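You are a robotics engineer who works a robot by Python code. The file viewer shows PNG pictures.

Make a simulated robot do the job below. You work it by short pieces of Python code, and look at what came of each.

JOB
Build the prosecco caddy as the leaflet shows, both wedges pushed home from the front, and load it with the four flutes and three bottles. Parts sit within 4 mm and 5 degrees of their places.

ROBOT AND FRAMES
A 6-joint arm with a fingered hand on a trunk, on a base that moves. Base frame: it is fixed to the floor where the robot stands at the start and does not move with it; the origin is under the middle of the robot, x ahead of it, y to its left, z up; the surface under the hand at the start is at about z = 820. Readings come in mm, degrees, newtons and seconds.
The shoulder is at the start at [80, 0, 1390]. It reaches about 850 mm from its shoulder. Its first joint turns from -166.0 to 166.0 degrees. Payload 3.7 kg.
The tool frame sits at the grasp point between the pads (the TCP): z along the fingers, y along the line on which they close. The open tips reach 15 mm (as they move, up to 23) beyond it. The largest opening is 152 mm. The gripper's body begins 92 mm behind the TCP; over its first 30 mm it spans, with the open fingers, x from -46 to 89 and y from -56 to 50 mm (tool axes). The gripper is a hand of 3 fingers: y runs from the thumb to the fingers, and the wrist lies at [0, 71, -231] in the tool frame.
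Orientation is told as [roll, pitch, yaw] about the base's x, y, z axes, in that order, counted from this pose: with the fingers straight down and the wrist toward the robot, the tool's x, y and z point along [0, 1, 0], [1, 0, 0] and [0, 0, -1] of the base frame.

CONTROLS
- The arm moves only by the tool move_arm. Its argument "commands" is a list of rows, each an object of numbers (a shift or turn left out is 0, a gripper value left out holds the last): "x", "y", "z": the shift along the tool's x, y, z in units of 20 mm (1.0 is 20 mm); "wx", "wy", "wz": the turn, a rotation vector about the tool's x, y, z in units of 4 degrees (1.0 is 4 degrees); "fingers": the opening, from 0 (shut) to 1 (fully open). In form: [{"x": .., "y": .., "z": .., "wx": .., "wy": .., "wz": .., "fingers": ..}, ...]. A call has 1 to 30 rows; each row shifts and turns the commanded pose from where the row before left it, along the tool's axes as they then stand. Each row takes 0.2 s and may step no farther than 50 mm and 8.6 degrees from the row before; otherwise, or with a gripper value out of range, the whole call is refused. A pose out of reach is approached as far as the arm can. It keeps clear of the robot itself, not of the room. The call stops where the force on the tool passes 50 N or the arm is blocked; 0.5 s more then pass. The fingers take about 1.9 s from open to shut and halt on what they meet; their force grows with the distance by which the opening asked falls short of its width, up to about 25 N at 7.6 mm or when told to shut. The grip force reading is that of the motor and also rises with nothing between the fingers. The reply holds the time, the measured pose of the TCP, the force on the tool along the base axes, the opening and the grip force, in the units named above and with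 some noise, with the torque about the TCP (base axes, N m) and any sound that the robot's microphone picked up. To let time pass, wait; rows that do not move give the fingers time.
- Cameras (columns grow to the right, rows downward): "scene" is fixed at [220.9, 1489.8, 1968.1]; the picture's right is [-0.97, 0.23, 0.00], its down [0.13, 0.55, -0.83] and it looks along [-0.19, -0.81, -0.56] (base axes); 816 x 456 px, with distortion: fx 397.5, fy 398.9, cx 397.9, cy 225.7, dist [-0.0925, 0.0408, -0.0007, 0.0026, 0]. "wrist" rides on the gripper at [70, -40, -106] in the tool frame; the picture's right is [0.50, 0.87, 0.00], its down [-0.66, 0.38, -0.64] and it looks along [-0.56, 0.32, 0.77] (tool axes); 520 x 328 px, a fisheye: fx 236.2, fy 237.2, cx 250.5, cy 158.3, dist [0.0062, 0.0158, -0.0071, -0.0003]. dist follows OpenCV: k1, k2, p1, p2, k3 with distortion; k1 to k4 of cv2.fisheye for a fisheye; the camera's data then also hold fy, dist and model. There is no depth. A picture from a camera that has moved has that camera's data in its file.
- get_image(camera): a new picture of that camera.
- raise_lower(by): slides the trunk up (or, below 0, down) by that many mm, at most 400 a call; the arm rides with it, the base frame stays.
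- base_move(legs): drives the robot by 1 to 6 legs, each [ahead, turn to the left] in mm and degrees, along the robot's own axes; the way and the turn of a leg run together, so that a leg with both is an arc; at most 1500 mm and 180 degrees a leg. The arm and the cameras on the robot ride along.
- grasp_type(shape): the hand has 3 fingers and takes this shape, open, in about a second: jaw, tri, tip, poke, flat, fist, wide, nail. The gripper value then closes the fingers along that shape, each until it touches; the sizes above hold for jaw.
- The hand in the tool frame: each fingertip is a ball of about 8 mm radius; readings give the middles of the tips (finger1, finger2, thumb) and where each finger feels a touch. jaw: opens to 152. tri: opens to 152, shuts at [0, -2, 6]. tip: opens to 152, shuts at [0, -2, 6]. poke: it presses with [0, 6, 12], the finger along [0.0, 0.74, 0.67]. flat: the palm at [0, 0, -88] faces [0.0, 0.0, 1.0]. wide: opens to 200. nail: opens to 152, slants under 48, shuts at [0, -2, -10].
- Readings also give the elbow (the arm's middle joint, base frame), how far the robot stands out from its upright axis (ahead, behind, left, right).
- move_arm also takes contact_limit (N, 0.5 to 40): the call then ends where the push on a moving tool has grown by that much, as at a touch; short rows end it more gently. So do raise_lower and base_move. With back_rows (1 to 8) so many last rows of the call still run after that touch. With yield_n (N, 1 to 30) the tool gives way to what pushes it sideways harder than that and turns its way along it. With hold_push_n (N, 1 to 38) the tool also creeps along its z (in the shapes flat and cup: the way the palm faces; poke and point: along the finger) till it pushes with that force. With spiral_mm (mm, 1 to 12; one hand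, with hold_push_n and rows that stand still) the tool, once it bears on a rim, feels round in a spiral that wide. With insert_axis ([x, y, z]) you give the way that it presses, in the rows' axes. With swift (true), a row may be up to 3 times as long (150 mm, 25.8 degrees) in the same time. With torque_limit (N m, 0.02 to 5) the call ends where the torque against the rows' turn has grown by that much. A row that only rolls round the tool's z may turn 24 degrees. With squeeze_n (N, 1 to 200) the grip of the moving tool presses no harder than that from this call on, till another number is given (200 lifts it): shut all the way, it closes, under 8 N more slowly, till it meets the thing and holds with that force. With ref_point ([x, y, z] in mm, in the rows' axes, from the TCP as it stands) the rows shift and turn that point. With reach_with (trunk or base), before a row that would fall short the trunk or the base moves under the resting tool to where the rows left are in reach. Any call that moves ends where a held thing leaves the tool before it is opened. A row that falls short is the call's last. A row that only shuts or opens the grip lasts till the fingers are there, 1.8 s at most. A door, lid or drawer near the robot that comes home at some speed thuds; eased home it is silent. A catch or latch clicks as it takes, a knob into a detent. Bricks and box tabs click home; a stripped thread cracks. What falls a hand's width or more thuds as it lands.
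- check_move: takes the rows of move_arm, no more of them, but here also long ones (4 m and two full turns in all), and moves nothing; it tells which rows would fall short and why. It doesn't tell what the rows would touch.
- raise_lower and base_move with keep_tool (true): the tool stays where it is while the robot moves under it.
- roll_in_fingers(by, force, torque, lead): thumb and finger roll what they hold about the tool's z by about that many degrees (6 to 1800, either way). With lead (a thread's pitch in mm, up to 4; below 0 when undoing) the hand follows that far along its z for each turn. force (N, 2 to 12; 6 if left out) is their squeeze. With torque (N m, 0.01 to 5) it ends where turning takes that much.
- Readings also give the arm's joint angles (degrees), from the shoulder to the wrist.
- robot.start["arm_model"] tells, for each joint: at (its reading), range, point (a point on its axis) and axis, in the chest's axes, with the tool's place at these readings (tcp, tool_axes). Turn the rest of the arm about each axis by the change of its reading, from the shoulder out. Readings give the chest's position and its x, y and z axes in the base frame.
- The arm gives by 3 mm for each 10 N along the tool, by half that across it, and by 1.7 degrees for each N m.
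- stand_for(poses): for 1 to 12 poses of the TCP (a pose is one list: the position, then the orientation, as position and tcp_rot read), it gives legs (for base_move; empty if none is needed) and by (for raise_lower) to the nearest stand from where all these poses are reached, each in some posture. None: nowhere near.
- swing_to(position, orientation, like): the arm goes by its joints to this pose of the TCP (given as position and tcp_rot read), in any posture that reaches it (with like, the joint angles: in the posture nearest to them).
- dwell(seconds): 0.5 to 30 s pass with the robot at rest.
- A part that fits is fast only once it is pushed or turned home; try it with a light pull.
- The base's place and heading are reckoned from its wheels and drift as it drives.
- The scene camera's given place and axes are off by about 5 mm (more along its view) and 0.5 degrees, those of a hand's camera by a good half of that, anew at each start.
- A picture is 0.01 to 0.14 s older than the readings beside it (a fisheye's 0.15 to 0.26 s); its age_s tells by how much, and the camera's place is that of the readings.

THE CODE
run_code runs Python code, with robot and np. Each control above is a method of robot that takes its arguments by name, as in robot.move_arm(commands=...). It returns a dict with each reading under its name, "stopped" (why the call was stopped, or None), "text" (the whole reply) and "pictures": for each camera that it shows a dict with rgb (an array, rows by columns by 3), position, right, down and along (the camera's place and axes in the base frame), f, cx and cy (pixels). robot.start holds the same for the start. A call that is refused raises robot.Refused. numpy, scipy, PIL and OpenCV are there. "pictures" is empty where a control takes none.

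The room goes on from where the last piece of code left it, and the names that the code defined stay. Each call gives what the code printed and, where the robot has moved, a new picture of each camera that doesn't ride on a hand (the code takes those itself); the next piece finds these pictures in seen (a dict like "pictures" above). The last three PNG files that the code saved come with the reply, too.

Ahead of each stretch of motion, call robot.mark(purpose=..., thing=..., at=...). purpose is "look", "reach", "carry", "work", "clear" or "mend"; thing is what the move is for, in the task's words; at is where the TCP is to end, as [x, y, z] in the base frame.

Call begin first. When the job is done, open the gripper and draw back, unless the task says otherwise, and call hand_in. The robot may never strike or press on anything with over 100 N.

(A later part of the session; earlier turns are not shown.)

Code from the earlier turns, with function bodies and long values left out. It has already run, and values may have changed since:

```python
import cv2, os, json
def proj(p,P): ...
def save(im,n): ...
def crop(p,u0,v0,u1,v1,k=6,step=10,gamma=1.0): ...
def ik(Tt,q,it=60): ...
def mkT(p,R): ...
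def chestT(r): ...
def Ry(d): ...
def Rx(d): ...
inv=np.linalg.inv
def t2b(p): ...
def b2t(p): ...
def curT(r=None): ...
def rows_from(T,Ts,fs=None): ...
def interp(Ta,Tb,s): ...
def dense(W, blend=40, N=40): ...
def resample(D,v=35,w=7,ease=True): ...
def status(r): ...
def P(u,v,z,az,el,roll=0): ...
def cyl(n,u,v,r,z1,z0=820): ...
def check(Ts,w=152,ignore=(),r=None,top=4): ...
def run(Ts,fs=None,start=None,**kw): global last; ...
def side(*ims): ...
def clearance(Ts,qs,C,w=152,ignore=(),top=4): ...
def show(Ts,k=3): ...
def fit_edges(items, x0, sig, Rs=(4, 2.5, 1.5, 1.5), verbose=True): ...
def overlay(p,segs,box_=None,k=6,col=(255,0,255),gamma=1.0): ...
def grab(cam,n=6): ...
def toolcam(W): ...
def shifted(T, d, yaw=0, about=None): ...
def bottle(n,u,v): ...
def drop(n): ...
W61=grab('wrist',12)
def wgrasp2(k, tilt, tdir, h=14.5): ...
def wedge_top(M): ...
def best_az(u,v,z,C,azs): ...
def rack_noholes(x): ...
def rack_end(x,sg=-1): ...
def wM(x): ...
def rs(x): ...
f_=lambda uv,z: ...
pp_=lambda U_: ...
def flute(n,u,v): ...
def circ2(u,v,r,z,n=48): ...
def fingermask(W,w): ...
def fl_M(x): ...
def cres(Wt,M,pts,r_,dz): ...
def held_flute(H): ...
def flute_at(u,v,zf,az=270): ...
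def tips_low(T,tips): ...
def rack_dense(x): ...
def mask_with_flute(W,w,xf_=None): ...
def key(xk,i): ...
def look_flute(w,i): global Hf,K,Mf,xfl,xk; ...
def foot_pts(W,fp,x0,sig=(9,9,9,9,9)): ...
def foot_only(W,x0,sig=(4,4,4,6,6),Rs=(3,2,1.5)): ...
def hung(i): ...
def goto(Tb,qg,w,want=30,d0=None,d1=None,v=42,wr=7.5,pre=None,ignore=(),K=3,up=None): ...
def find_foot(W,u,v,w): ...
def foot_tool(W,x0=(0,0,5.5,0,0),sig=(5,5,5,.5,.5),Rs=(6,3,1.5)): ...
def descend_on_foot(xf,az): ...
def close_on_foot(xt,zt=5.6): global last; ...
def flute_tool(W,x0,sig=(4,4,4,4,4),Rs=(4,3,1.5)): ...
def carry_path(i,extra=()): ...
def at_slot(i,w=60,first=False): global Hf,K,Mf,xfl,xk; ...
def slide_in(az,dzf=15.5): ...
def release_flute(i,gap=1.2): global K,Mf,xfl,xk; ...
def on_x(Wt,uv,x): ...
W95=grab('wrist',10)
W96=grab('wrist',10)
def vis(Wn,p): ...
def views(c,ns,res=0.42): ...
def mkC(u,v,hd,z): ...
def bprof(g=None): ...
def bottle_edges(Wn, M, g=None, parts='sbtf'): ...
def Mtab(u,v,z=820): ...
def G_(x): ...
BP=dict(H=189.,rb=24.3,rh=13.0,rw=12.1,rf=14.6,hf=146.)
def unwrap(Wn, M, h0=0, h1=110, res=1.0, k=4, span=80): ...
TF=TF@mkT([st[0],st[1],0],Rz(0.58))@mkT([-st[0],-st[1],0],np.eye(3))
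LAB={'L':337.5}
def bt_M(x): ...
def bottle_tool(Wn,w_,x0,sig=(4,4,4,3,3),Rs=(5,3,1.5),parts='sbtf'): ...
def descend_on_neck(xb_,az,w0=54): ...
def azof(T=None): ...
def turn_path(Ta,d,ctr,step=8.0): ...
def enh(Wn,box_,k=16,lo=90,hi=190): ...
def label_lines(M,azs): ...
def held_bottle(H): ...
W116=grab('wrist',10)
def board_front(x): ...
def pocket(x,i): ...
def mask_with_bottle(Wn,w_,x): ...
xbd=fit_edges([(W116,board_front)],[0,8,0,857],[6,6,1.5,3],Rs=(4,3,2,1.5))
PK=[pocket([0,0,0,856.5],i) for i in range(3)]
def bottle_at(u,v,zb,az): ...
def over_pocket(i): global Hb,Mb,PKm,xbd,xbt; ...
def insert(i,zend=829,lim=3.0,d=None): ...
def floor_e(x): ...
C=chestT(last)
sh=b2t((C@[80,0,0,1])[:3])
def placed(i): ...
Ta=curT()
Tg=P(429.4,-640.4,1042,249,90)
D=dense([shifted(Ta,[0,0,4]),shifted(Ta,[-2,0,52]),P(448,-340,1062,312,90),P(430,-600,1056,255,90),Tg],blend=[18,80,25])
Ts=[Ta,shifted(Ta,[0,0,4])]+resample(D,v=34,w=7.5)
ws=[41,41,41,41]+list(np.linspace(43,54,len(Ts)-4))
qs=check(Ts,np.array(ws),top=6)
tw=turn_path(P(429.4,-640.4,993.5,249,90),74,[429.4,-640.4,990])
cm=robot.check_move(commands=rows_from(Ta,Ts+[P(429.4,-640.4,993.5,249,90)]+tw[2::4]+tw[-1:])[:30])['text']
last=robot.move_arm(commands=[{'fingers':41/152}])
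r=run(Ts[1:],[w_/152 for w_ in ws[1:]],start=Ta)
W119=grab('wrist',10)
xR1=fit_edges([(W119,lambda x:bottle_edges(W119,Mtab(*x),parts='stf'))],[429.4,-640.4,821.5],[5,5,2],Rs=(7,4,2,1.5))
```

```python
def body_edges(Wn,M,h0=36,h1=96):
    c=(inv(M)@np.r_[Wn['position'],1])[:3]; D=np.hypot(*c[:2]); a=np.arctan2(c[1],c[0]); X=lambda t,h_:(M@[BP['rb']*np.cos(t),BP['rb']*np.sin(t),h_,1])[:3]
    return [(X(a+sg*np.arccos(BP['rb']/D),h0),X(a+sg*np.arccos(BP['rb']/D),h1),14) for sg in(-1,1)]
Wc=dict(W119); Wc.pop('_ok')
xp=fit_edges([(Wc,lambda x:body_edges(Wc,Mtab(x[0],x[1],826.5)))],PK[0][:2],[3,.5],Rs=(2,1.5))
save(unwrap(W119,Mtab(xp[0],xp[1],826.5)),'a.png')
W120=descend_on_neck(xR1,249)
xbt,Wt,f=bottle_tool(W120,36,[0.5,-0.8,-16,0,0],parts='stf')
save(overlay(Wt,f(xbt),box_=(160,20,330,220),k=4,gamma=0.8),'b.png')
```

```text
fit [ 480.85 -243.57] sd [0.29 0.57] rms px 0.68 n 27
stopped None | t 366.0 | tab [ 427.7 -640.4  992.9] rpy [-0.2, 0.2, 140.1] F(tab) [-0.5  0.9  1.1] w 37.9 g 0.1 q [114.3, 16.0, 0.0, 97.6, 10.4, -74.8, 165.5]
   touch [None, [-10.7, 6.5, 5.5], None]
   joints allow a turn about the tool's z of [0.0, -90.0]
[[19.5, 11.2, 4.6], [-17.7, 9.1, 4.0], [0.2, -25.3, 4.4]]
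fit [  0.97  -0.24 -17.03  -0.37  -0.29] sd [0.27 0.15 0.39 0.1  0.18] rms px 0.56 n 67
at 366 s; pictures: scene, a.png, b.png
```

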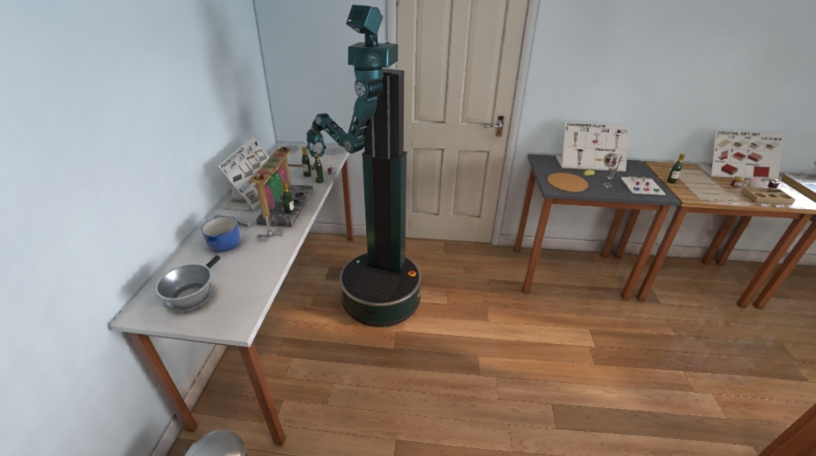

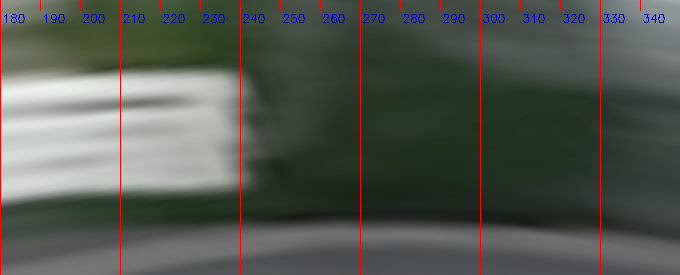

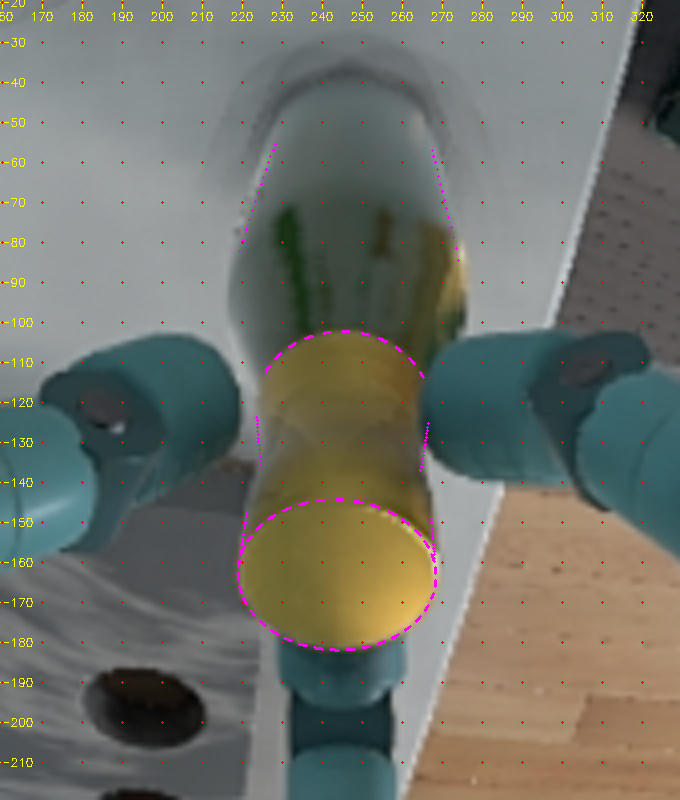

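```python
Ta=curT(); ctr=b2t((Ta@[0.5,-0.6,6,1])[:3]); A0=azof(); print(A0)
Ts=turn_path(Ta,75,ctr,step=8.4); check(Ts,28,ignore=('bottleR1','bottleR1neck'))
cm=robot.check_move(commands=rows_from(Ta,Ts))['text']; assert 'every row is in reach' in cm,cm
robot.mark(purpose='work',thing='second bottle: turn its label so that it will face the front, as in the leaflet',at=Ta[:3,3].round(0).tolist())
last=robot.move_arm(commands=[{'fingers':12/152}],squeeze_n=18); status(last); print(last['fingertips'])
assert all(last.get('touch') or [None])
r=run(Ts,start=Ta,torque_limit=0.6); print(r['fingertips'],r['ft_torque'],azof())
W121=grab('wrist',10); xbt,Wt,f=bottle_tool(W121,26,[0.5,-0.8,-17,0,0],parts='stf')
Mb=inv(TF)@curT()@bt_M(xbt); print(Mb[:3,3].round(1),np.degrees(Mb[:2,2]).round(2))
save(overlay(Wt,f(xbt),box_=(160,20,330,220),k=4,gamma=0.8),'b.png'); save(unwrap(W121,Mtab(*b2t((curT()@bt_M(xbt)@[0,0,60,1])[:3])-[0,0,60])),'a.png')
```

```text
248.95130676643902
rows 10 ikerr 0.0 margin 8.0 maxdq 9.0 qend [ 121.   28.    0.   78.   42. -107.   96.] [('column', (11, 'upper', 9)), ('bottleR2neck', (52, 'thumbbase', 0)), ('bottleR2', (70, 'thumbmid', 0)), ('rack', (100, 'thumbbase', 8))]
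stopped None | t 367.1 | tab [ 427.5 -640.4  992.5] rpy [-0.2, 0.1, 140.1] F(tab) [-1.  -0.5  0. ] w 28.9 g 18.2 q [114.3, 16.0, 0.0, 97.6, 10.4, -74.8, 165.5]
   mean force [-0.24, 0.09, 0.1]
   touch [[11.8, 6.8, 5.0], [-11.8, 7.2, 5.0], [-0.6, -13.7, 5.1]]
   joints allow a turn about the tool's z of [0.0, -90.0]
[[16.1, 9.5, 4.0], [-16.5, 10.5, 4.5], [-0.5, -18.8, 4.1]]
stopped None | t 369.6 | tab [ 426.8 -642.7  994.2] rpy [-0.1, 0.3, -144.9] F(tab) [0.8 0.2 0.3] w 28.5 g 17.8 q [121.1, 28.4, 0.0, 77.6, 42.1, -106.9, 95.2]
   touch [[11.9, 6.6, 5.1], [-12.0, 6.9, 5.5], [0.1, -13.0, 5.9]]
   joints allow a turn about the tool's z of [80.0, -10.0]
[[16.6, 9.1, 5.4], [-16.5, 10.5, 4.5], [-0.5, -18.8, 4.1]] [-0.01, 0.0, 0.03] 323.95113223023526
fit [  0.92  -0.16 -17.34  -0.02  -0.13] sd [0.3  0.16 0.42 0.1  0.2 ] rms px 0.6 n 63
[ 427.5 -642.   822.5] [ 0.02 -0.37]
at 370 s; pictures: scene, b.png, a.png
```

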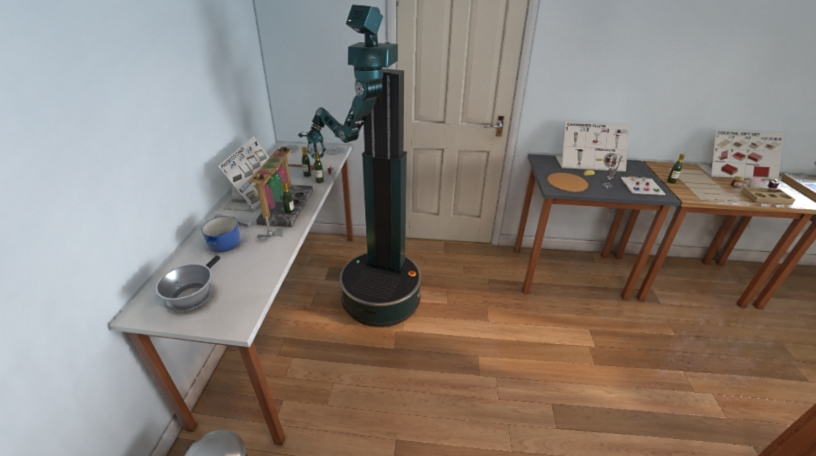

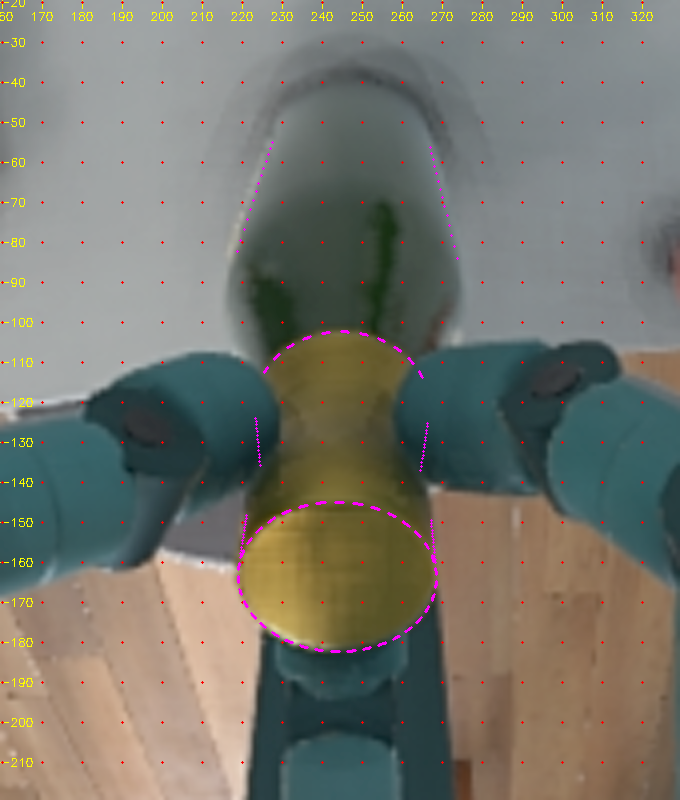

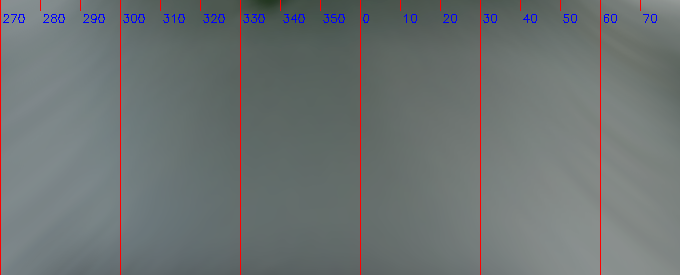

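```python
def enh2(Wn,box_):
    u0,v0,u1,v1=box_; sub=Wn['rgb'][v0:v1,u0:u1].astype(float); lo,hi=np.percentile(sub,3),np.percentile(sub,99)
    return dict(Wn,rgb=np.clip((Wn['rgb'].astype(float)-lo)/(hi-lo)*255,0,255).astype(np.uint8))
bx=(212,35,250,85); ims=[]
for Wn,c,azs in ((W120,[427.5,-641.5,821],[316,326,336]),(W121,[427.5,-642,822],[31,41,51])):
    ims.append(overlay(enh2(Wn,bx),label_lines(Mtab(*c),azs),box_=bx,k=13))
S=grab('scene',12); uv=proj(S,t2b([427.5,-642,900])[None])[0].astype(int); ims.append(crop(S,uv[0]-22,uv[1]-24,uv[0]+14,uv[1]+22,14,10,0.8)); d=b2t(S['position'])-[427.5,-642,880]; print(np.degrees(np.arctan2(d[1],d[0])))
save(side(*ims),'a.png')
```

```text
108.11990927964752
at 370 s; pictures: a.png
```

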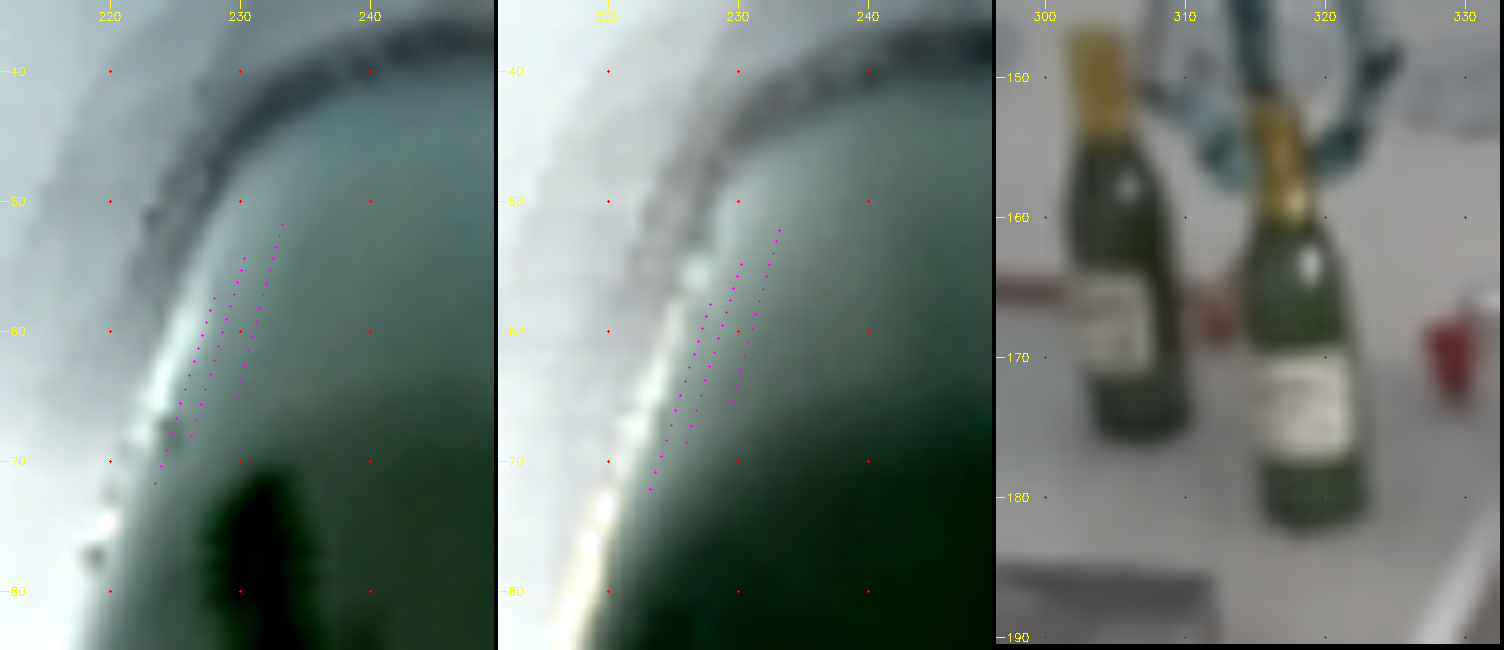

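```python
ims=[]
for Wn,c0 in ((W95,[426,-646]),(W96,[426,-646]),(W116,[429,-640])):
    xx=fit_edges([(Wn,lambda x:bottle_edges(Wn,Mtab(*x),parts='stf'))],c0+[821],[12,12,2],Rs=(12,8,4,2,1.5))
    ims.append(unwrap(Wn,Mtab(*xx),h0=20,h1=100))
for Wn,c0 in ((W61,[528,-716]),):
    Wc=dict(Wn); Wc.pop('_ok',None)
    xx=fit_edges([(Wc,lambda x:bottle_edges(Wc,Mtab(*x),parts='tf'))],c0+[821],[12,12,2],Rs=(10,6,4,2,1.5))
    ims.append(unwrap(Wn,Mtab(*xx),h0=20,h1=100))
ims.append(unwrap(W116,Mtab(529.5,-712,821),h0=20,h1=100))
save(np.vstack(ims),'a.png')
```

```text
fit [ 419.8  -649.3   822.49] sd [0.39 0.13 0.44] rms px 0.56 n 72
fit [ 419.08 -647.83  820.3 ] sd [0.51 0.16 0.87] rms px 0.5 n 80
fit [ 429.44 -640.08  820.24] sd [0.5  1.63 1.02] rms px 0.39 n 80
fit [ 528.25 -726.2   822.11] sd [0.42 0.83 0.74] rms px 0.43 n 43
at 370 s; pictures: a.png
```

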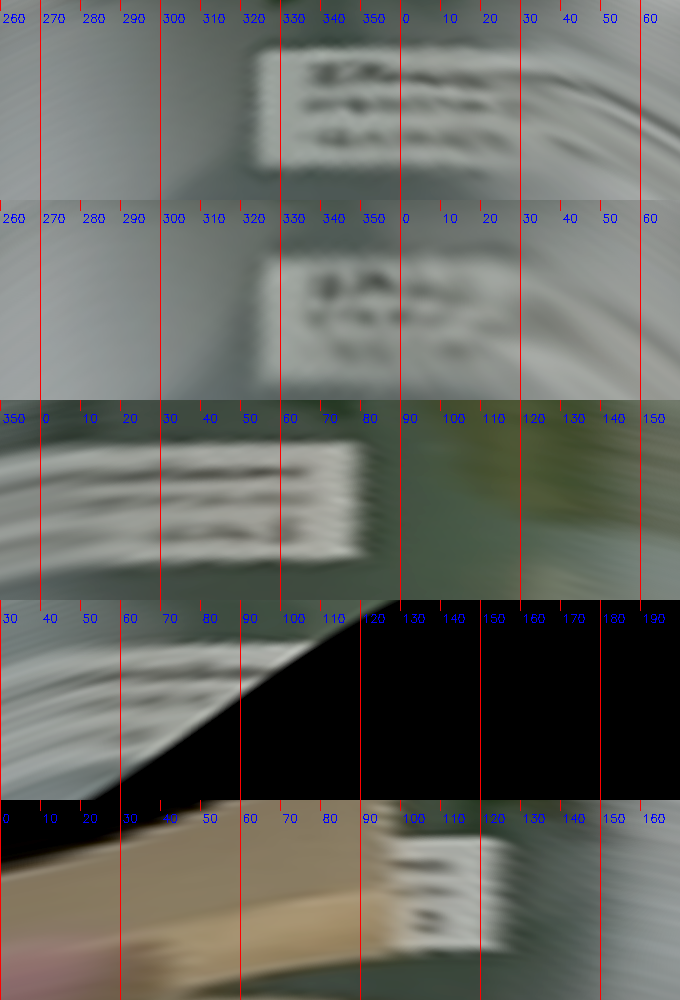

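```python
LAB['R1']=97.3; LAB['R2']=70.
Tb0=P(427.4,-640.8,993.5,248.8,90); Tn=curT(); n=10; s=np.r_[0.5,np.ones(n-2),0.5].cumsum(); s/=s[-1]
Ts=[Tn]+[interp(Tn,Tb0,k) for k in s]; check(Ts,40,ignore=('bottleR1','bottleR1neck'))
cm=robot.check_move(commands=rows_from(Tn,Ts))['text']; assert 'every row is in reach' in cm,cm
r=run(Ts,[41/152]*(len(Ts)-1)+[38/152]); print(r['fingertips'],azof())
W122=grab('wrist',10); xbt,Wt,f=bottle_tool(W122,38,[0.5,-0.6,-17,0,0],parts='stf')
```

```text
rows 11 ikerr 0.0 margin 6.0 maxdq 9.0 qend [114.  16.   0.  98.  10. -75. 166.] [('column', (10, 'upper', 1)), ('bottleR2neck', (48, 'thumbbase', 10)), ('bottleR2', (65, 'thumb', 10)), ('rack', (99, 'thumbbase', 1))]
stopped None | t 373.1 | tab [ 427.1 -641.2  992.8] rpy [0.3, -0.2, 140.1] F(tab) [-0.3  0.1 -0.7] w 36.9 g 0.1 q [114.0, 16.1, 0.0, 97.5, 9.7, -74.9, 165.8]
   touch [[13.1, 7.1, 4.9], None, None]
   joints allow a turn about the tool's z of [0.0, -90.0]
[[19.6, 10.4, 4.1], [-18.8, 11.2, 4.6], [-0.5, -24.3, 5.3]] 248.95165583831488
fit [  2.26  -0.45 -17.19   0.18  -0.53] sd [0.28 0.15 0.41 0.11 0.18] rms px 0.62 n 71
at 373 s; pictures: scene
```

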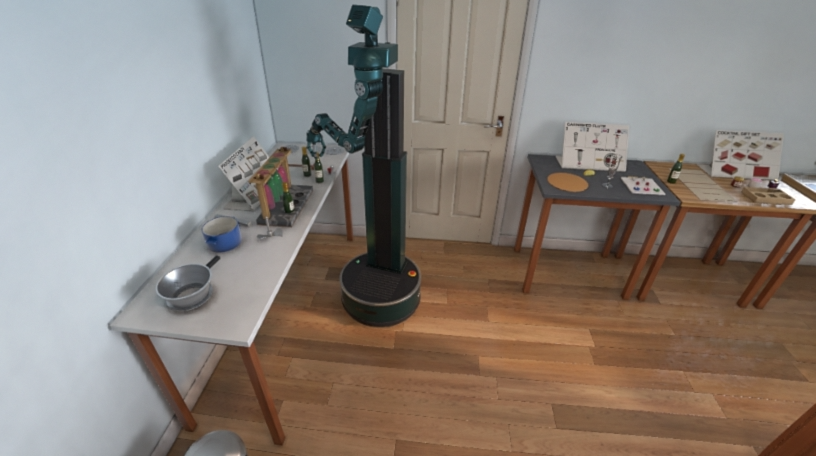

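```python
Ta=curT(); G=Ta@mkT([1.2,0.2,0],np.eye(3))
last=robot.move_arm(commands=rows_from(Ta,[G],[30/152])+[{'fingers':12/152}],squeeze_n=18); status(last); print(last['fingertips']); assert all(last['touch'])
W123=grab('wrist',10); xbt,Wt,f=bottle_tool(W123,26,[0.8,-0.7,-17,0,0],parts='stf'); Hb=bt_M(xbt); HELD=held_bottle(Hb); drop('bottleR1')
Ta=curT(); AZP=azof()+180-LAB['R1']; print(AZP)
Te=P(455,PK[1][1],1060,AZP,90)
D=dense([shifted(Ta,[0,0,4]),shifted(Ta,[0,0,56],6),P(436,-440,1062,308,90),Te],blend=[40,70])
Ts=[shifted(Ta,[0,0,4])]+resample(D,v=30,w=7); qs=check(Ts,28,top=6); show(Ts,1)
cm=robot.check_move(commands=rows_from(Ta,Ts))['text']; print(cm)
```

```text
stopped None | t 374.8 | tab [ 427.8 -640.2  992. ] rpy [0.3, -0.3, 140.2] F(tab) [ 0.4  0.4 -0.2] w 26.9 g 16.1 q [114.1, 16.0, 0.0, 97.6, 9.8, -75.0, 165.5]
   touch [[11.5, 6.9, 6.0], [-12.0, 6.4, 6.5], [-0.1, -13.7, 4.2]]
   joints allow a turn about the tool's z of [0.0, -90.0]
[[17.3, 9.3, 5.5], [-17.7, 10.0, 5.4], [0.1, -20.2, 5.8]]
fit [  0.93  -0.53 -18.01   0.39  -0.69] sd [0.26 0.13 0.35 0.1  0.16] rms px 0.54 n 66
331.75217943682435
rows 16 ikerr 0.0 margin 6.0 maxdq 5.0 qend [  78.   18.    0.  110.   35. -104.  135.] [('table', (3, 'bottom', 0)), ('board', (28, 'bottom', 6)), ('column', (28, 'upper', 2)), ('pk0', (36, 'bottle', 15)), ('rack', (41, 'thumbbase', 7)), ('pk0neck', (49, 'bottle', 15))]
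[[428, -640, 996], [428, -640, 1008], [428, -639, 1029], [429, -621, 1047], [430, -597, 1051], [431, -571, 1053], [432, -546, 1055], [433, -520, 1056], [434, -494, 1058], [436, -468, 1060], [438, -440, 1061], [441, -411, 1061], [446, -383, 1061], [450, -354, 1060], [454, -335, 1060], [455, -327, 1060]]
every row is in reach
fingertips at the last pose, as now bent (base frame): [[324.0, -467.0, 1058.0], [301.0, -442.0, 1058.0], [335.0, -434.0, 1058.0]]
at 375 s; pictures: scene
```

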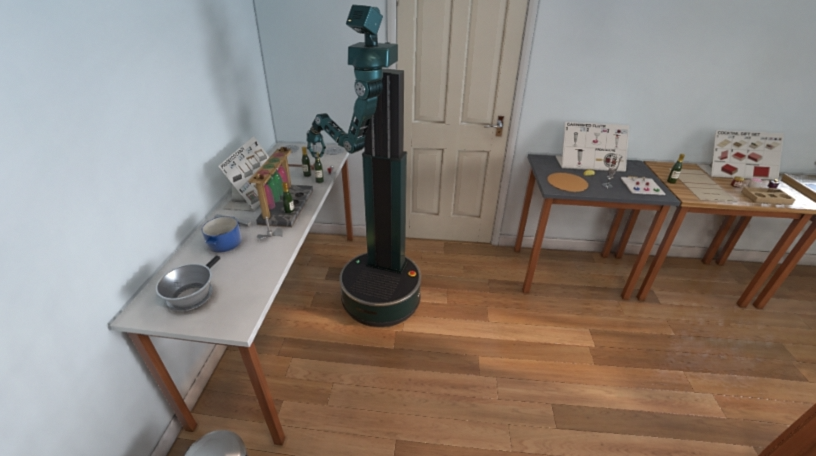

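```python
robot.mark(purpose='carry',thing='second bottle to the middle pocket',at=t2b([PK[1][0],PK[1][1],999]).round(0).tolist())
r=run(Ts); print(r['fingertips'])
W124=grab('wrist',10)
def before_pocket(Wn,i,skip=()):
    global xbt,Hb,xbd,Mb,PKm,HELD
    xbt,Wt,f=bottle_tool(Wn,27,xbt,parts='sbtf',Rs=(4,2,1.5)); Hb=bt_M(xbt); HELD=held_bottle(Hb)
    ok=mask_with_bottle(Wn,27,xbt).astype(np.uint8); m=np.zeros_like(ok)
    for j in skip:
        for h_ in np.arange(26,190,6):
            pr=bprof(); r_=np.interp(h_,pr[:,0],pr[:,1])+5; t=np.linspace(0,2*np.pi,24,endpoint=False)
            cv2.fillPoly(m,[proj(Wn,t2b(np.c_[PK[j][0]+r_*np.cos(t),PK[j][1]+r_*np.sin(t),np.full(24,826.5+h_)])).round().astype(np.int32)],1)
    Wn['_ok']=(ok>0)&(m==0); xbd=fit_edges([(Wn,board_front)],[0,0,0,856.5],[4,4,1,2],Rs=(3,2,1.5))
    Mb=inv(TF)@curT()@Hb; PKm=pocket(xbd,i); print('bottom',Mb[:3,3].round(1),'tilt',np.degrees(Mb[:2,2]).round(2),'pocket',PKm.round(1))
    save(overlay(Wn,board_front(xbd)+bottle_edges(Wn,curT()@Hb),box_=(110,0,390,130),k=6,gamma=0.7),'b.png')
before_pocket(W124,1,skip=(0,))
```

```text
stopped None | t 378.5 | tab [ 455.2 -327.6 1064. ] rpy [0.1, 0.3, -137.3] F(tab) [ 0.2  0.2 -4. ] w 26.8 g 18.5 q [78.1, 18.4, 0.0, 110.6, 35.9, -103.9, 135.1]
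   touch [[12.0, 7.1, 4.9], [-12.4, 6.2, 5.1], [1.3, -14.4, 4.8]]
   joints allow a turn about the tool's z of [40.0, -20.0]
[[17.3, 9.3, 5.5], [-17.7, 10.0, 5.4], [0.1, -20.2, 5.8]]
fit [  1.24  -0.9  -18.57   0.36   0.04] sd [0.26 0.16 0.39 0.07 0.09] rms px 0.55 n 75
fit [ -0.6   -2.3    0.   856.47] sd [0.14 0.13 0.08 0.28] rms px 0.27 n 100
bottom [ 458.1 -325.8  893.6] tilt [-0.44 -0.52] pocket [ 482.8 -329.1  856.5]
at 379 s; pictures: scene, b.png
```

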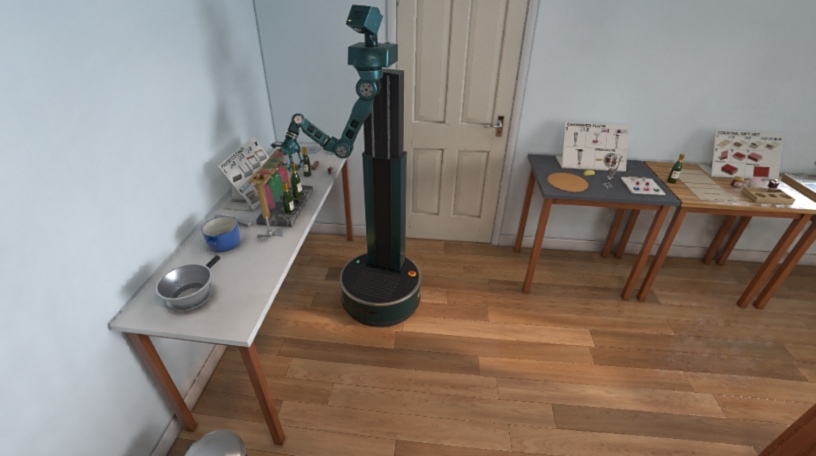

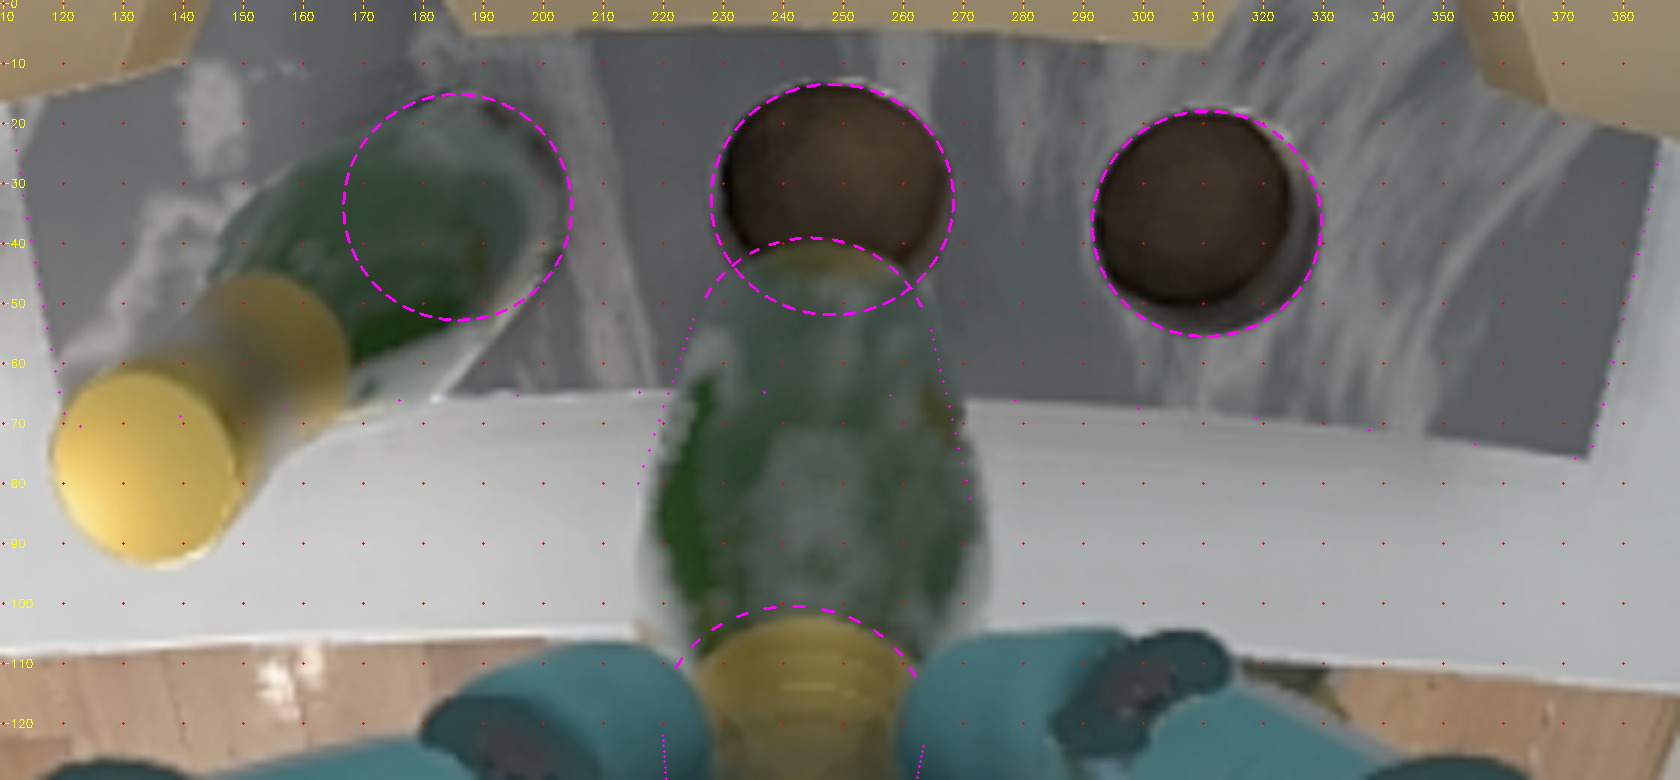

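```python
def rel_to_pocket(Wn):
    Wc=dict(Wn); Wc['_ok']=fingermask(Wn,27); M0=inv(TF)@curT()@Hb; top=(M0@[0,0,BP['H'],1])[:3]
    fM=lambda x:TF@mkT(x[:3],Rx(x[3])@Ry(x[4]))@mkT([0,0,-BP['H']],np.eye(3))
    x=fit_edges([(Wc,lambda x:bottle_edges(Wc,fM(x)))],[*top,0,0],[3,3,2,2,2],Rs=(3,2,1.5)); M=inv(TF)@fM(x)
    print('bottom',M[:3,3].round(1),'top',x[:3].round(1),'pocket',PKm.round(1),'way',(PKm-M[:3,3]).round(1))
    save(overlay(Wn,board_front(xbd)+bottle_edges(Wn,fM(x)),box_=(190,0,300,130),k=9,gamma=0.7),'b.png'); return PKm-M[:3,3]
way=rel_to_pocket(W124)
for k in range(2):
    Wx=grab('wrist',10); before_pocket(Wx,1,skip=(0,)); rel_to_pocket(Wx)
```

```text
fit [ 456.   -328.88 1083.33    0.46   -0.41] sd [0.3  0.08 0.41 0.06 0.1 ] rms px 0.56 n 76
bottom [ 457.3 -327.3  894.3] top [ 456.  -328.9 1083.3] pocket [ 482.8 -329.1  856.5] way [ 25.5  -1.7 -37.9]
fit [  1.17  -0.9  -18.49   0.38   0.05] sd [0.26 0.16 0.4  0.07 0.09] rms px 0.56 n 75
fit [ -0.59  -2.31  -0.01 856.46] sd [0.14 0.13 0.08 0.28] rms px 0.27 n 100
bottom [ 458.1 -325.7  893.5] tilt [-0.45 -0.52] pocket [ 482.8 -329.1  856.5]
fit [ 455.99 -328.88 1083.33    0.47   -0.4 ] sd [0.3  0.08 0.4  0.06 0.1 ] rms px 0.57 n 76
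bottom [ 457.3 -327.3  894.3] top [ 456.  -328.9 1083.3] pocket [ 482.8 -329.1  856.5] way [ 25.5  -1.8 -37.9]
fit [  1.21  -0.9  -18.53   0.37   0.04] sd [0.27 0.16 0.4  0.07 0.09] rms px 0.56 n 75
fit [ -0.6   -2.3    0.   856.47] sd [0.14 0.13 0.08 0.28] rms px 0.28 n 100
bottom [ 458.1 -325.8  893.5] tilt [-0.44 -0.52] pocket [ 482.8 -329.1  856.5]
fit [ 456.03 -328.88 1083.38    0.46   -0.39] sd [0.3  0.08 0.4  0.06 0.1 ] rms px 0.57 n 76
bottom [ 457.3 -327.4  894.4] top [ 456.  -328.9 1083.4] pocket [ 482.8 -329.1  856.5] way [ 25.5  -1.7 -37.9]
at 379 s; pictures: b.png
```

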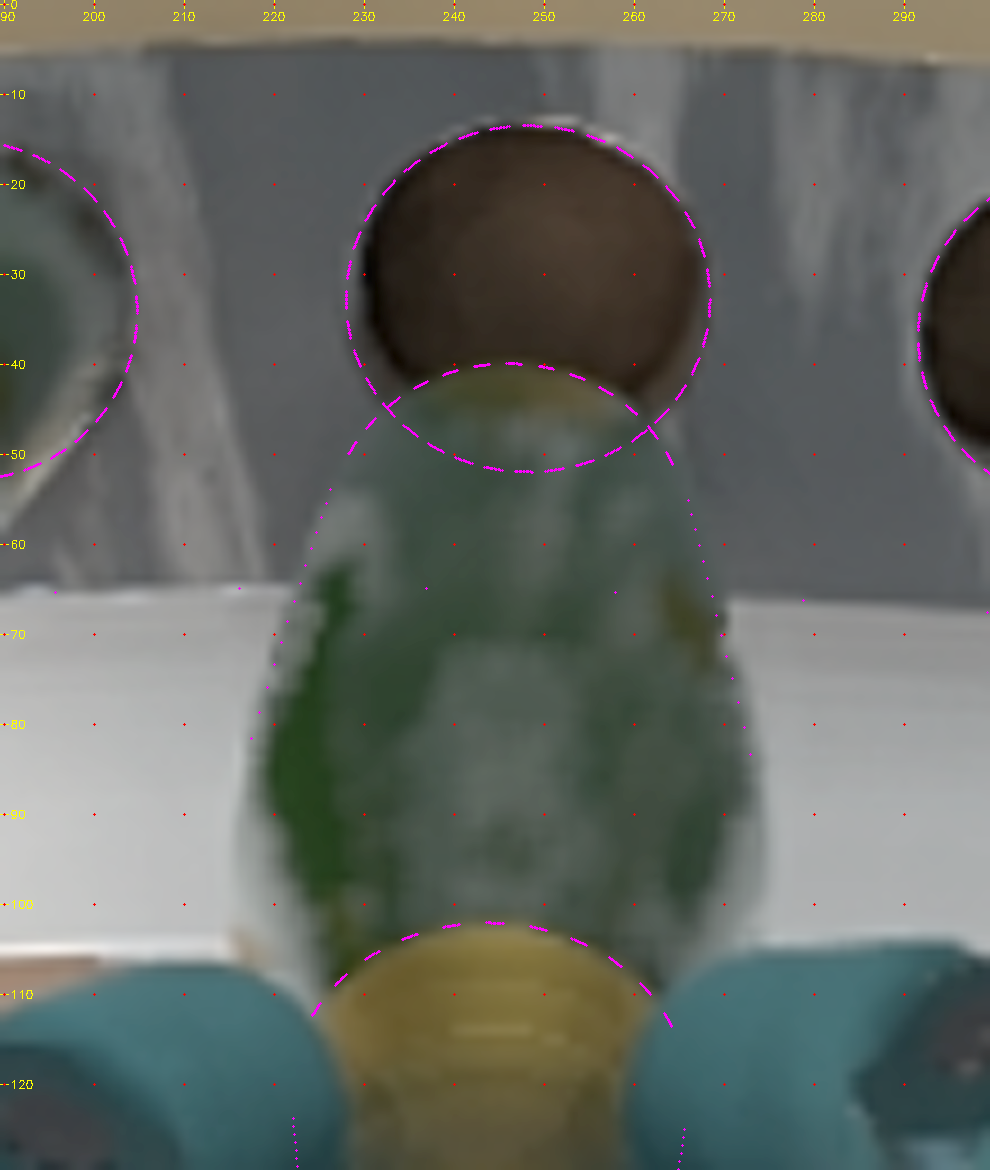

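```python
def to_rim(way):
    global TGT
    Ta=curT(); TGT=b2t(Ta[:3,3])[:2]+way[:2]+0.5*((PKm-way)[:2]-Mb[:2,3])
    Te=shifted(Ta,[way[0],way[1],way[2]+7])
    Ts=[shifted(Ta,np.array([way[0]*a,way[1]*a,(way[2]+7)*b])) for a,b in ((.2,.08),(.6,.3),(.9,.62),(1,.88),(1,1))]; check(Ts,28)
    cm=robot.check_move(commands=rows_from(Ta,Ts))['text']; assert 'every row is in reach' in cm,cm
    r=run(Ts); Wn=grab('wrist',6); cam_r=b2t((curT()@np.r_[toolcam(Wn)['position'],1])[:3]); dn=b2t(Wn['position'])-cam_r
    now=b2t(curT()[:3,3])+0.5*dn; print('target',TGT.round(1),'now',now.round(1),'second reading',dn.round(1)); return TGT-now[:2],Wn
dd,W125=to_rim(way)
```

```text
rows 5 ikerr 0.0 margin 12.0 maxdq 3.0 qend [ 78.  20.   0. 101.  35. -97. 130.] [('board', (5, 'bottom', 4)), ('rack', (13, 'fingerbase', 3)), ('hung2foot', (25, 'fingerbase', 3)), ('hung1foot', (27, 'thumbbase', 3))]
stopped None | t 380.8 | tab [ 481.6 -330.2 1031.2] rpy [0.1, 0.3, -137.4] F(tab) [ 0.5 -0.5 -3.6] w 26.8 g 18.3 q [78.4, 19.8, 0.0, 100.7, 35.1, -97.1, 129.9]
   touch [[12.0, 7.6, 4.9], [-11.9, 5.5, 4.8], [0.5, -14.3, 4.1]]
   joints allow a turn about the tool's z of [40.0, -30.0]
target [ 480.3 -330.1] now [ 480.8 -330.5 1032.5] second reading [-1.8 -0.6  2.7]
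at 381 s; pictures: scene
```

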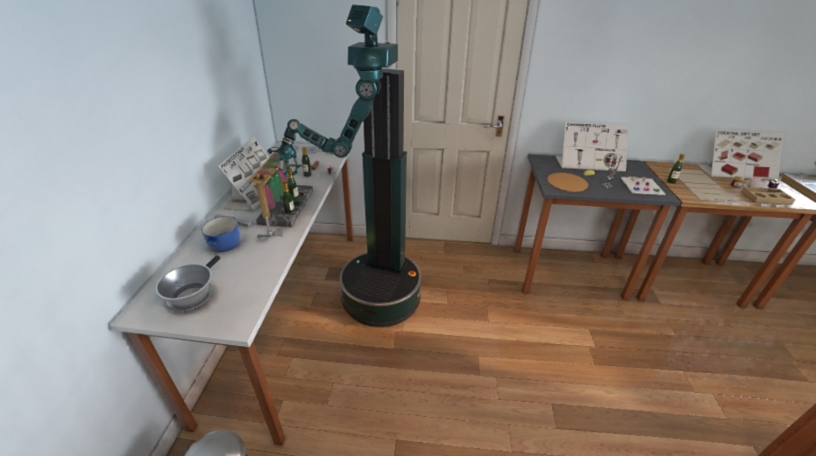

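```python
def sink(d):
    Ta=curT(); z0=b2t(Ta[:3,3])[2]; zs=np.r_[z0-2,z0-5,np.linspace(z0-8.5,1002,6),999.5,997,995]
    Ts=[shifted(Ta,[d[0],d[1],z-z0]) for z in zs]; check(Ts,28,ignore=('board','table'))
    r=run(Ts,contact_limit=3); print(r['fingertips'],r['ft_torque']); return r
r=sink([-0.3,0.3])
```

```text
rows 11 ikerr 0.0 margin 18.0 maxdq 1.0 qend [ 78.  18.   0.  95.  35. -91. 126.] [('hung2foot', (2, 'camera', 10)), ('hung1foot', (3, 'camera', 10)), ('rack', (5, 'camera', 10)), ('pk0neck', (28, 'thumbmid', 10))]
stopped stopped in row 11: the force on the tool changed by as much as was asked; the commanded pose now lies on the row's line, as far along as the tool got | t 383.8 | tab [ 480.9 -330.   998.3] rpy [0.1, 0.3, -137.4] F(tab) [ 0.6 -0.4 -2.2] w 27.1 g 17.9 q [78.2, 17.8, 0.0, 96.0, 34.7, -91.5, 126.2]
   touch [[11.2, 7.5, 4.7], [-12.3, 6.7, 4.6], [1.6, -14.1, 4.9]]
   joints allow a turn about the tool's z of [40.0, -40.0]
   stopped in row 11 the force on the tool changed by as much as was asked; the commanded pose now lies on the row's line, as far along as the tool got
[[17.3, 9.3, 5.5], [-16.6, 9.6, 5.0], [0.3, -18.6, 5.2]] [-0.03, -0.01, 0.02]
at 384 s; pictures: scene
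```

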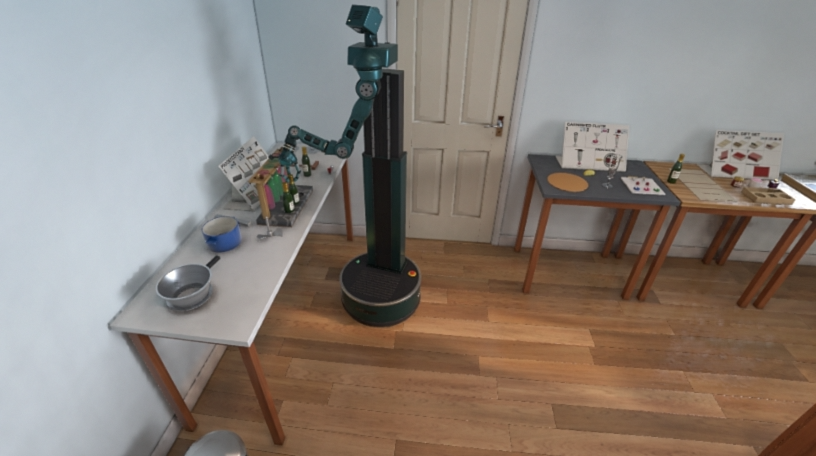

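```python
HELD=[]; placed(1); drop('bottleR2'); bottle('bottleR2',528.5,-713)
Ta=curT(); Tg=P(528.5,-713,1042,248,90)
D=dense([shifted(Ta,[0,0,4]),shifted(Ta,[-2,0,52]),P(452,-420,1062,312,90),P(462,-570,1060,275,90),P(520,-690,1055,252,90),Tg],blend=[18,60,70,18])
Ts=[Ta,shifted(Ta,[0,0,4])]+resample(D,v=34,w=7.5); ws=[41,41,41,41]+list(np.linspace(43,54,len(Ts)-4))
qs=check(Ts,np.array(ws),top=6); check(Ts[4:],np.array(ws[4:]),top=5) if False else None; show(Ts,1); print(qs[::3].round(0))
print(clearance(Ts[4:],qs[4:],chestT(last),np.array(ws[4:]),top=6))
cm=robot.check_move(commands=rows_from(Ta,Ts+[P(528.5,-713,993.5,248,90),P(528.5,-713,993.5,273,90)])[:30])['text']; print(len(Ts),cm)
```

```text
rows 18 ikerr 0.0 margin 6.0 maxdq 8.0 qend [114.  40.   0.  68.  10. -68. 166.] [('pk1neck', (3, 'thumb', 2)), ('hung2foot', (5, 'camera', 0)), ('hung1foot', (6, 'camera', 0)), ('rack', (9, 'camera', 0)), ('pk1', (17, 'thumb', 0)), ('bottleR2neck', (22, 'finger', 17))]
[[481, -330, 998], [481, -330, 1002], [480, -330, 1015], [479, -331, 1039], [471, -356, 1054], [462, -387, 1058], [457, -418, 1060], [455, -448, 1061], [456, -478, 1061], [458, -507, 1061], [462, -537, 1060], [468, -568, 1060], [478, -599, 1059], [490, -629, 1058], [504, -658, 1056], [518, -687, 1054], [526, -705, 1047], [528, -713, 1042]]
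[[  78.   18.    0.   96.   35.  -92.  126.]
 [  78.   20.    0.  102.   35.  -98.  131.]
 [  90.   17.    0.  112.   32. -101.  140.]
 [ 101.   18.    0.  111.   26.  -96.  147.]
 [ 108.   24.    0.  100.   19.  -88.  155.]
 [ 113.   36.    0.   78.   12.  -75.  163.]]
[('rack', (14, 'thumbmid', 6)), ('pk1neck', (22, 'thumb', 0)), ('bottleR2neck', (22, 'finger', 13)), ('wedgeR', (25, 'thumbbase', 5)), ('column', (29, 'upper', 13)), ('hung3foot', (32, 'thumbbase', 4))]
18 every row is in reach
fingertips at the last pose, as now bent (base frame): [[251.0, -849.0, 988.0], [260.0, -817.0, 988.0], [284.0, -841.0, 988.0]]
at 384 s; pictures: scene
```

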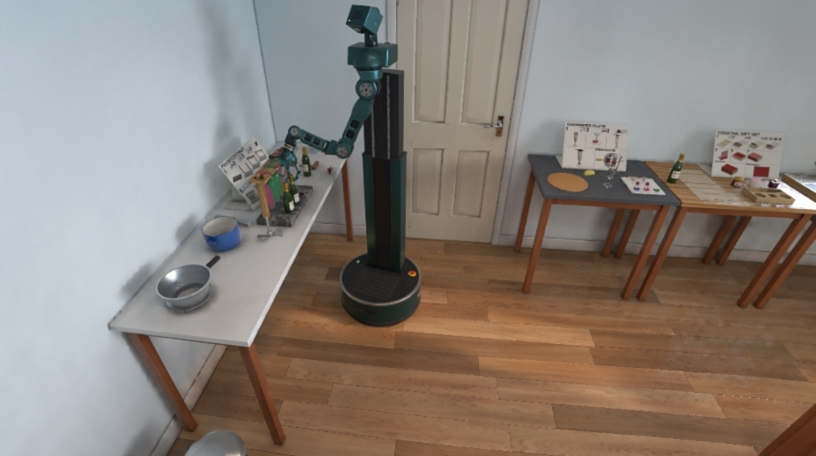

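```python
D=dense([shifted(Ta,[0,0,4]),shifted(Ta,[-2,0,52]),P(446,-420,1062,312,90),P(453,-570,1060,275,90),P(520,-690,1055,252,90),Tg],blend=[18,60,70,18])
Ts=[Ta,shifted(Ta,[0,0,4])]+resample(D,v=34,w=7.5); ws=[42,42,42,42]+list(np.linspace(43,54,len(Ts)-4))
qs=check(Ts,np.array(ws),top=1); print(clearance(Ts[4:],qs[4:],chestT(last),np.array(ws[4:]),top=4))
cm=robot.check_move(commands=rows_from(Ta,Ts)[:30])['text']; assert 'every row is in reach' in cm,cm
robot.mark(purpose='clear',thing='second bottle, standing in its pocket',at=Ts[3][:3,3].round(0).tolist())
last=robot.move_arm(commands=[{'fingers':42/152}]); status(last); print(last['fingertips'])
assert not any(last.get('touch') or [None])
robot.mark(purpose='reach',thing='last bottle',at=t2b([528.5,-713,993.5]).round(0).tolist())
r=run(Ts[1:],[w_/152 for w_ in ws[1:]],start=Ta); print(r['fingertips'])
W126=grab('wrist',10); W126['_ok']=fingermask(W126,r['width'])
xR2=fit_edges([(W126,lambda x:bottle_edges(W126,Mtab(*x),parts='stf'))],[528.5,-713,821.5],[5,5,2],Rs=(7,4,2,1.5))
save(overlay(W126,bottle_edges(W126,Mtab(*xR2)),box_=(0,0,520,300),k=3,gamma=0.8),'b.png')
```

```text
rows 18 ikerr 0.0 margin 6.0 maxdq 9.0 qend [114.  40.   0.  68.  10. -68. 166.] [('pk1neck', (3, 'thumb', 0))]
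[('rack', (21, 'thumbmid', 6)), ('pk1neck', (22, 'thumb', 0)), ('bottleR2neck', (22, 'finger', 13)), ('column', (29, 'upper', 13))]
stopped None | t 385.1 | tab [ 480.  -330.2  997.8] rpy [0.1, 0.3, -137.4] F(tab) [ 0.6 -0.8 -0.8] w 41.4 g 0.0 q [78.4, 17.8, 0.0, 95.9, 34.8, -91.5, 126.0]
   mean force [0.21, 0.12, -0.16]
   joints allow a turn about the tool's z of [40.0, -40.0]
[[25.5, 14.0, 6.0], [-25.2, 14.3, 6.5], [-0.1, -28.8, 5.7]]
stopped None | t 389.1 | tab [ 528.1 -711.9 1043.1] rpy [-0.2, -0.1, 139.1] F(tab) [0.3 0.3 0.1] w 53.0 g 0.1 q [113.9, 39.6, 0.0, 67.8, 9.8, -68.6, 165.7]
   joints allow a turn about the tool's z of [0.0, -70.0]
[[31.1, 18.2, 7.3], [-30.2, 18.0, 5.1], [-0.1, -35.3, 6.9]]
fit [ 529.67 -716.5   820.26] sd [0.07 0.25 0.48] rms px 0.6 n 75
at 389 s; pictures: scene, b.png
```

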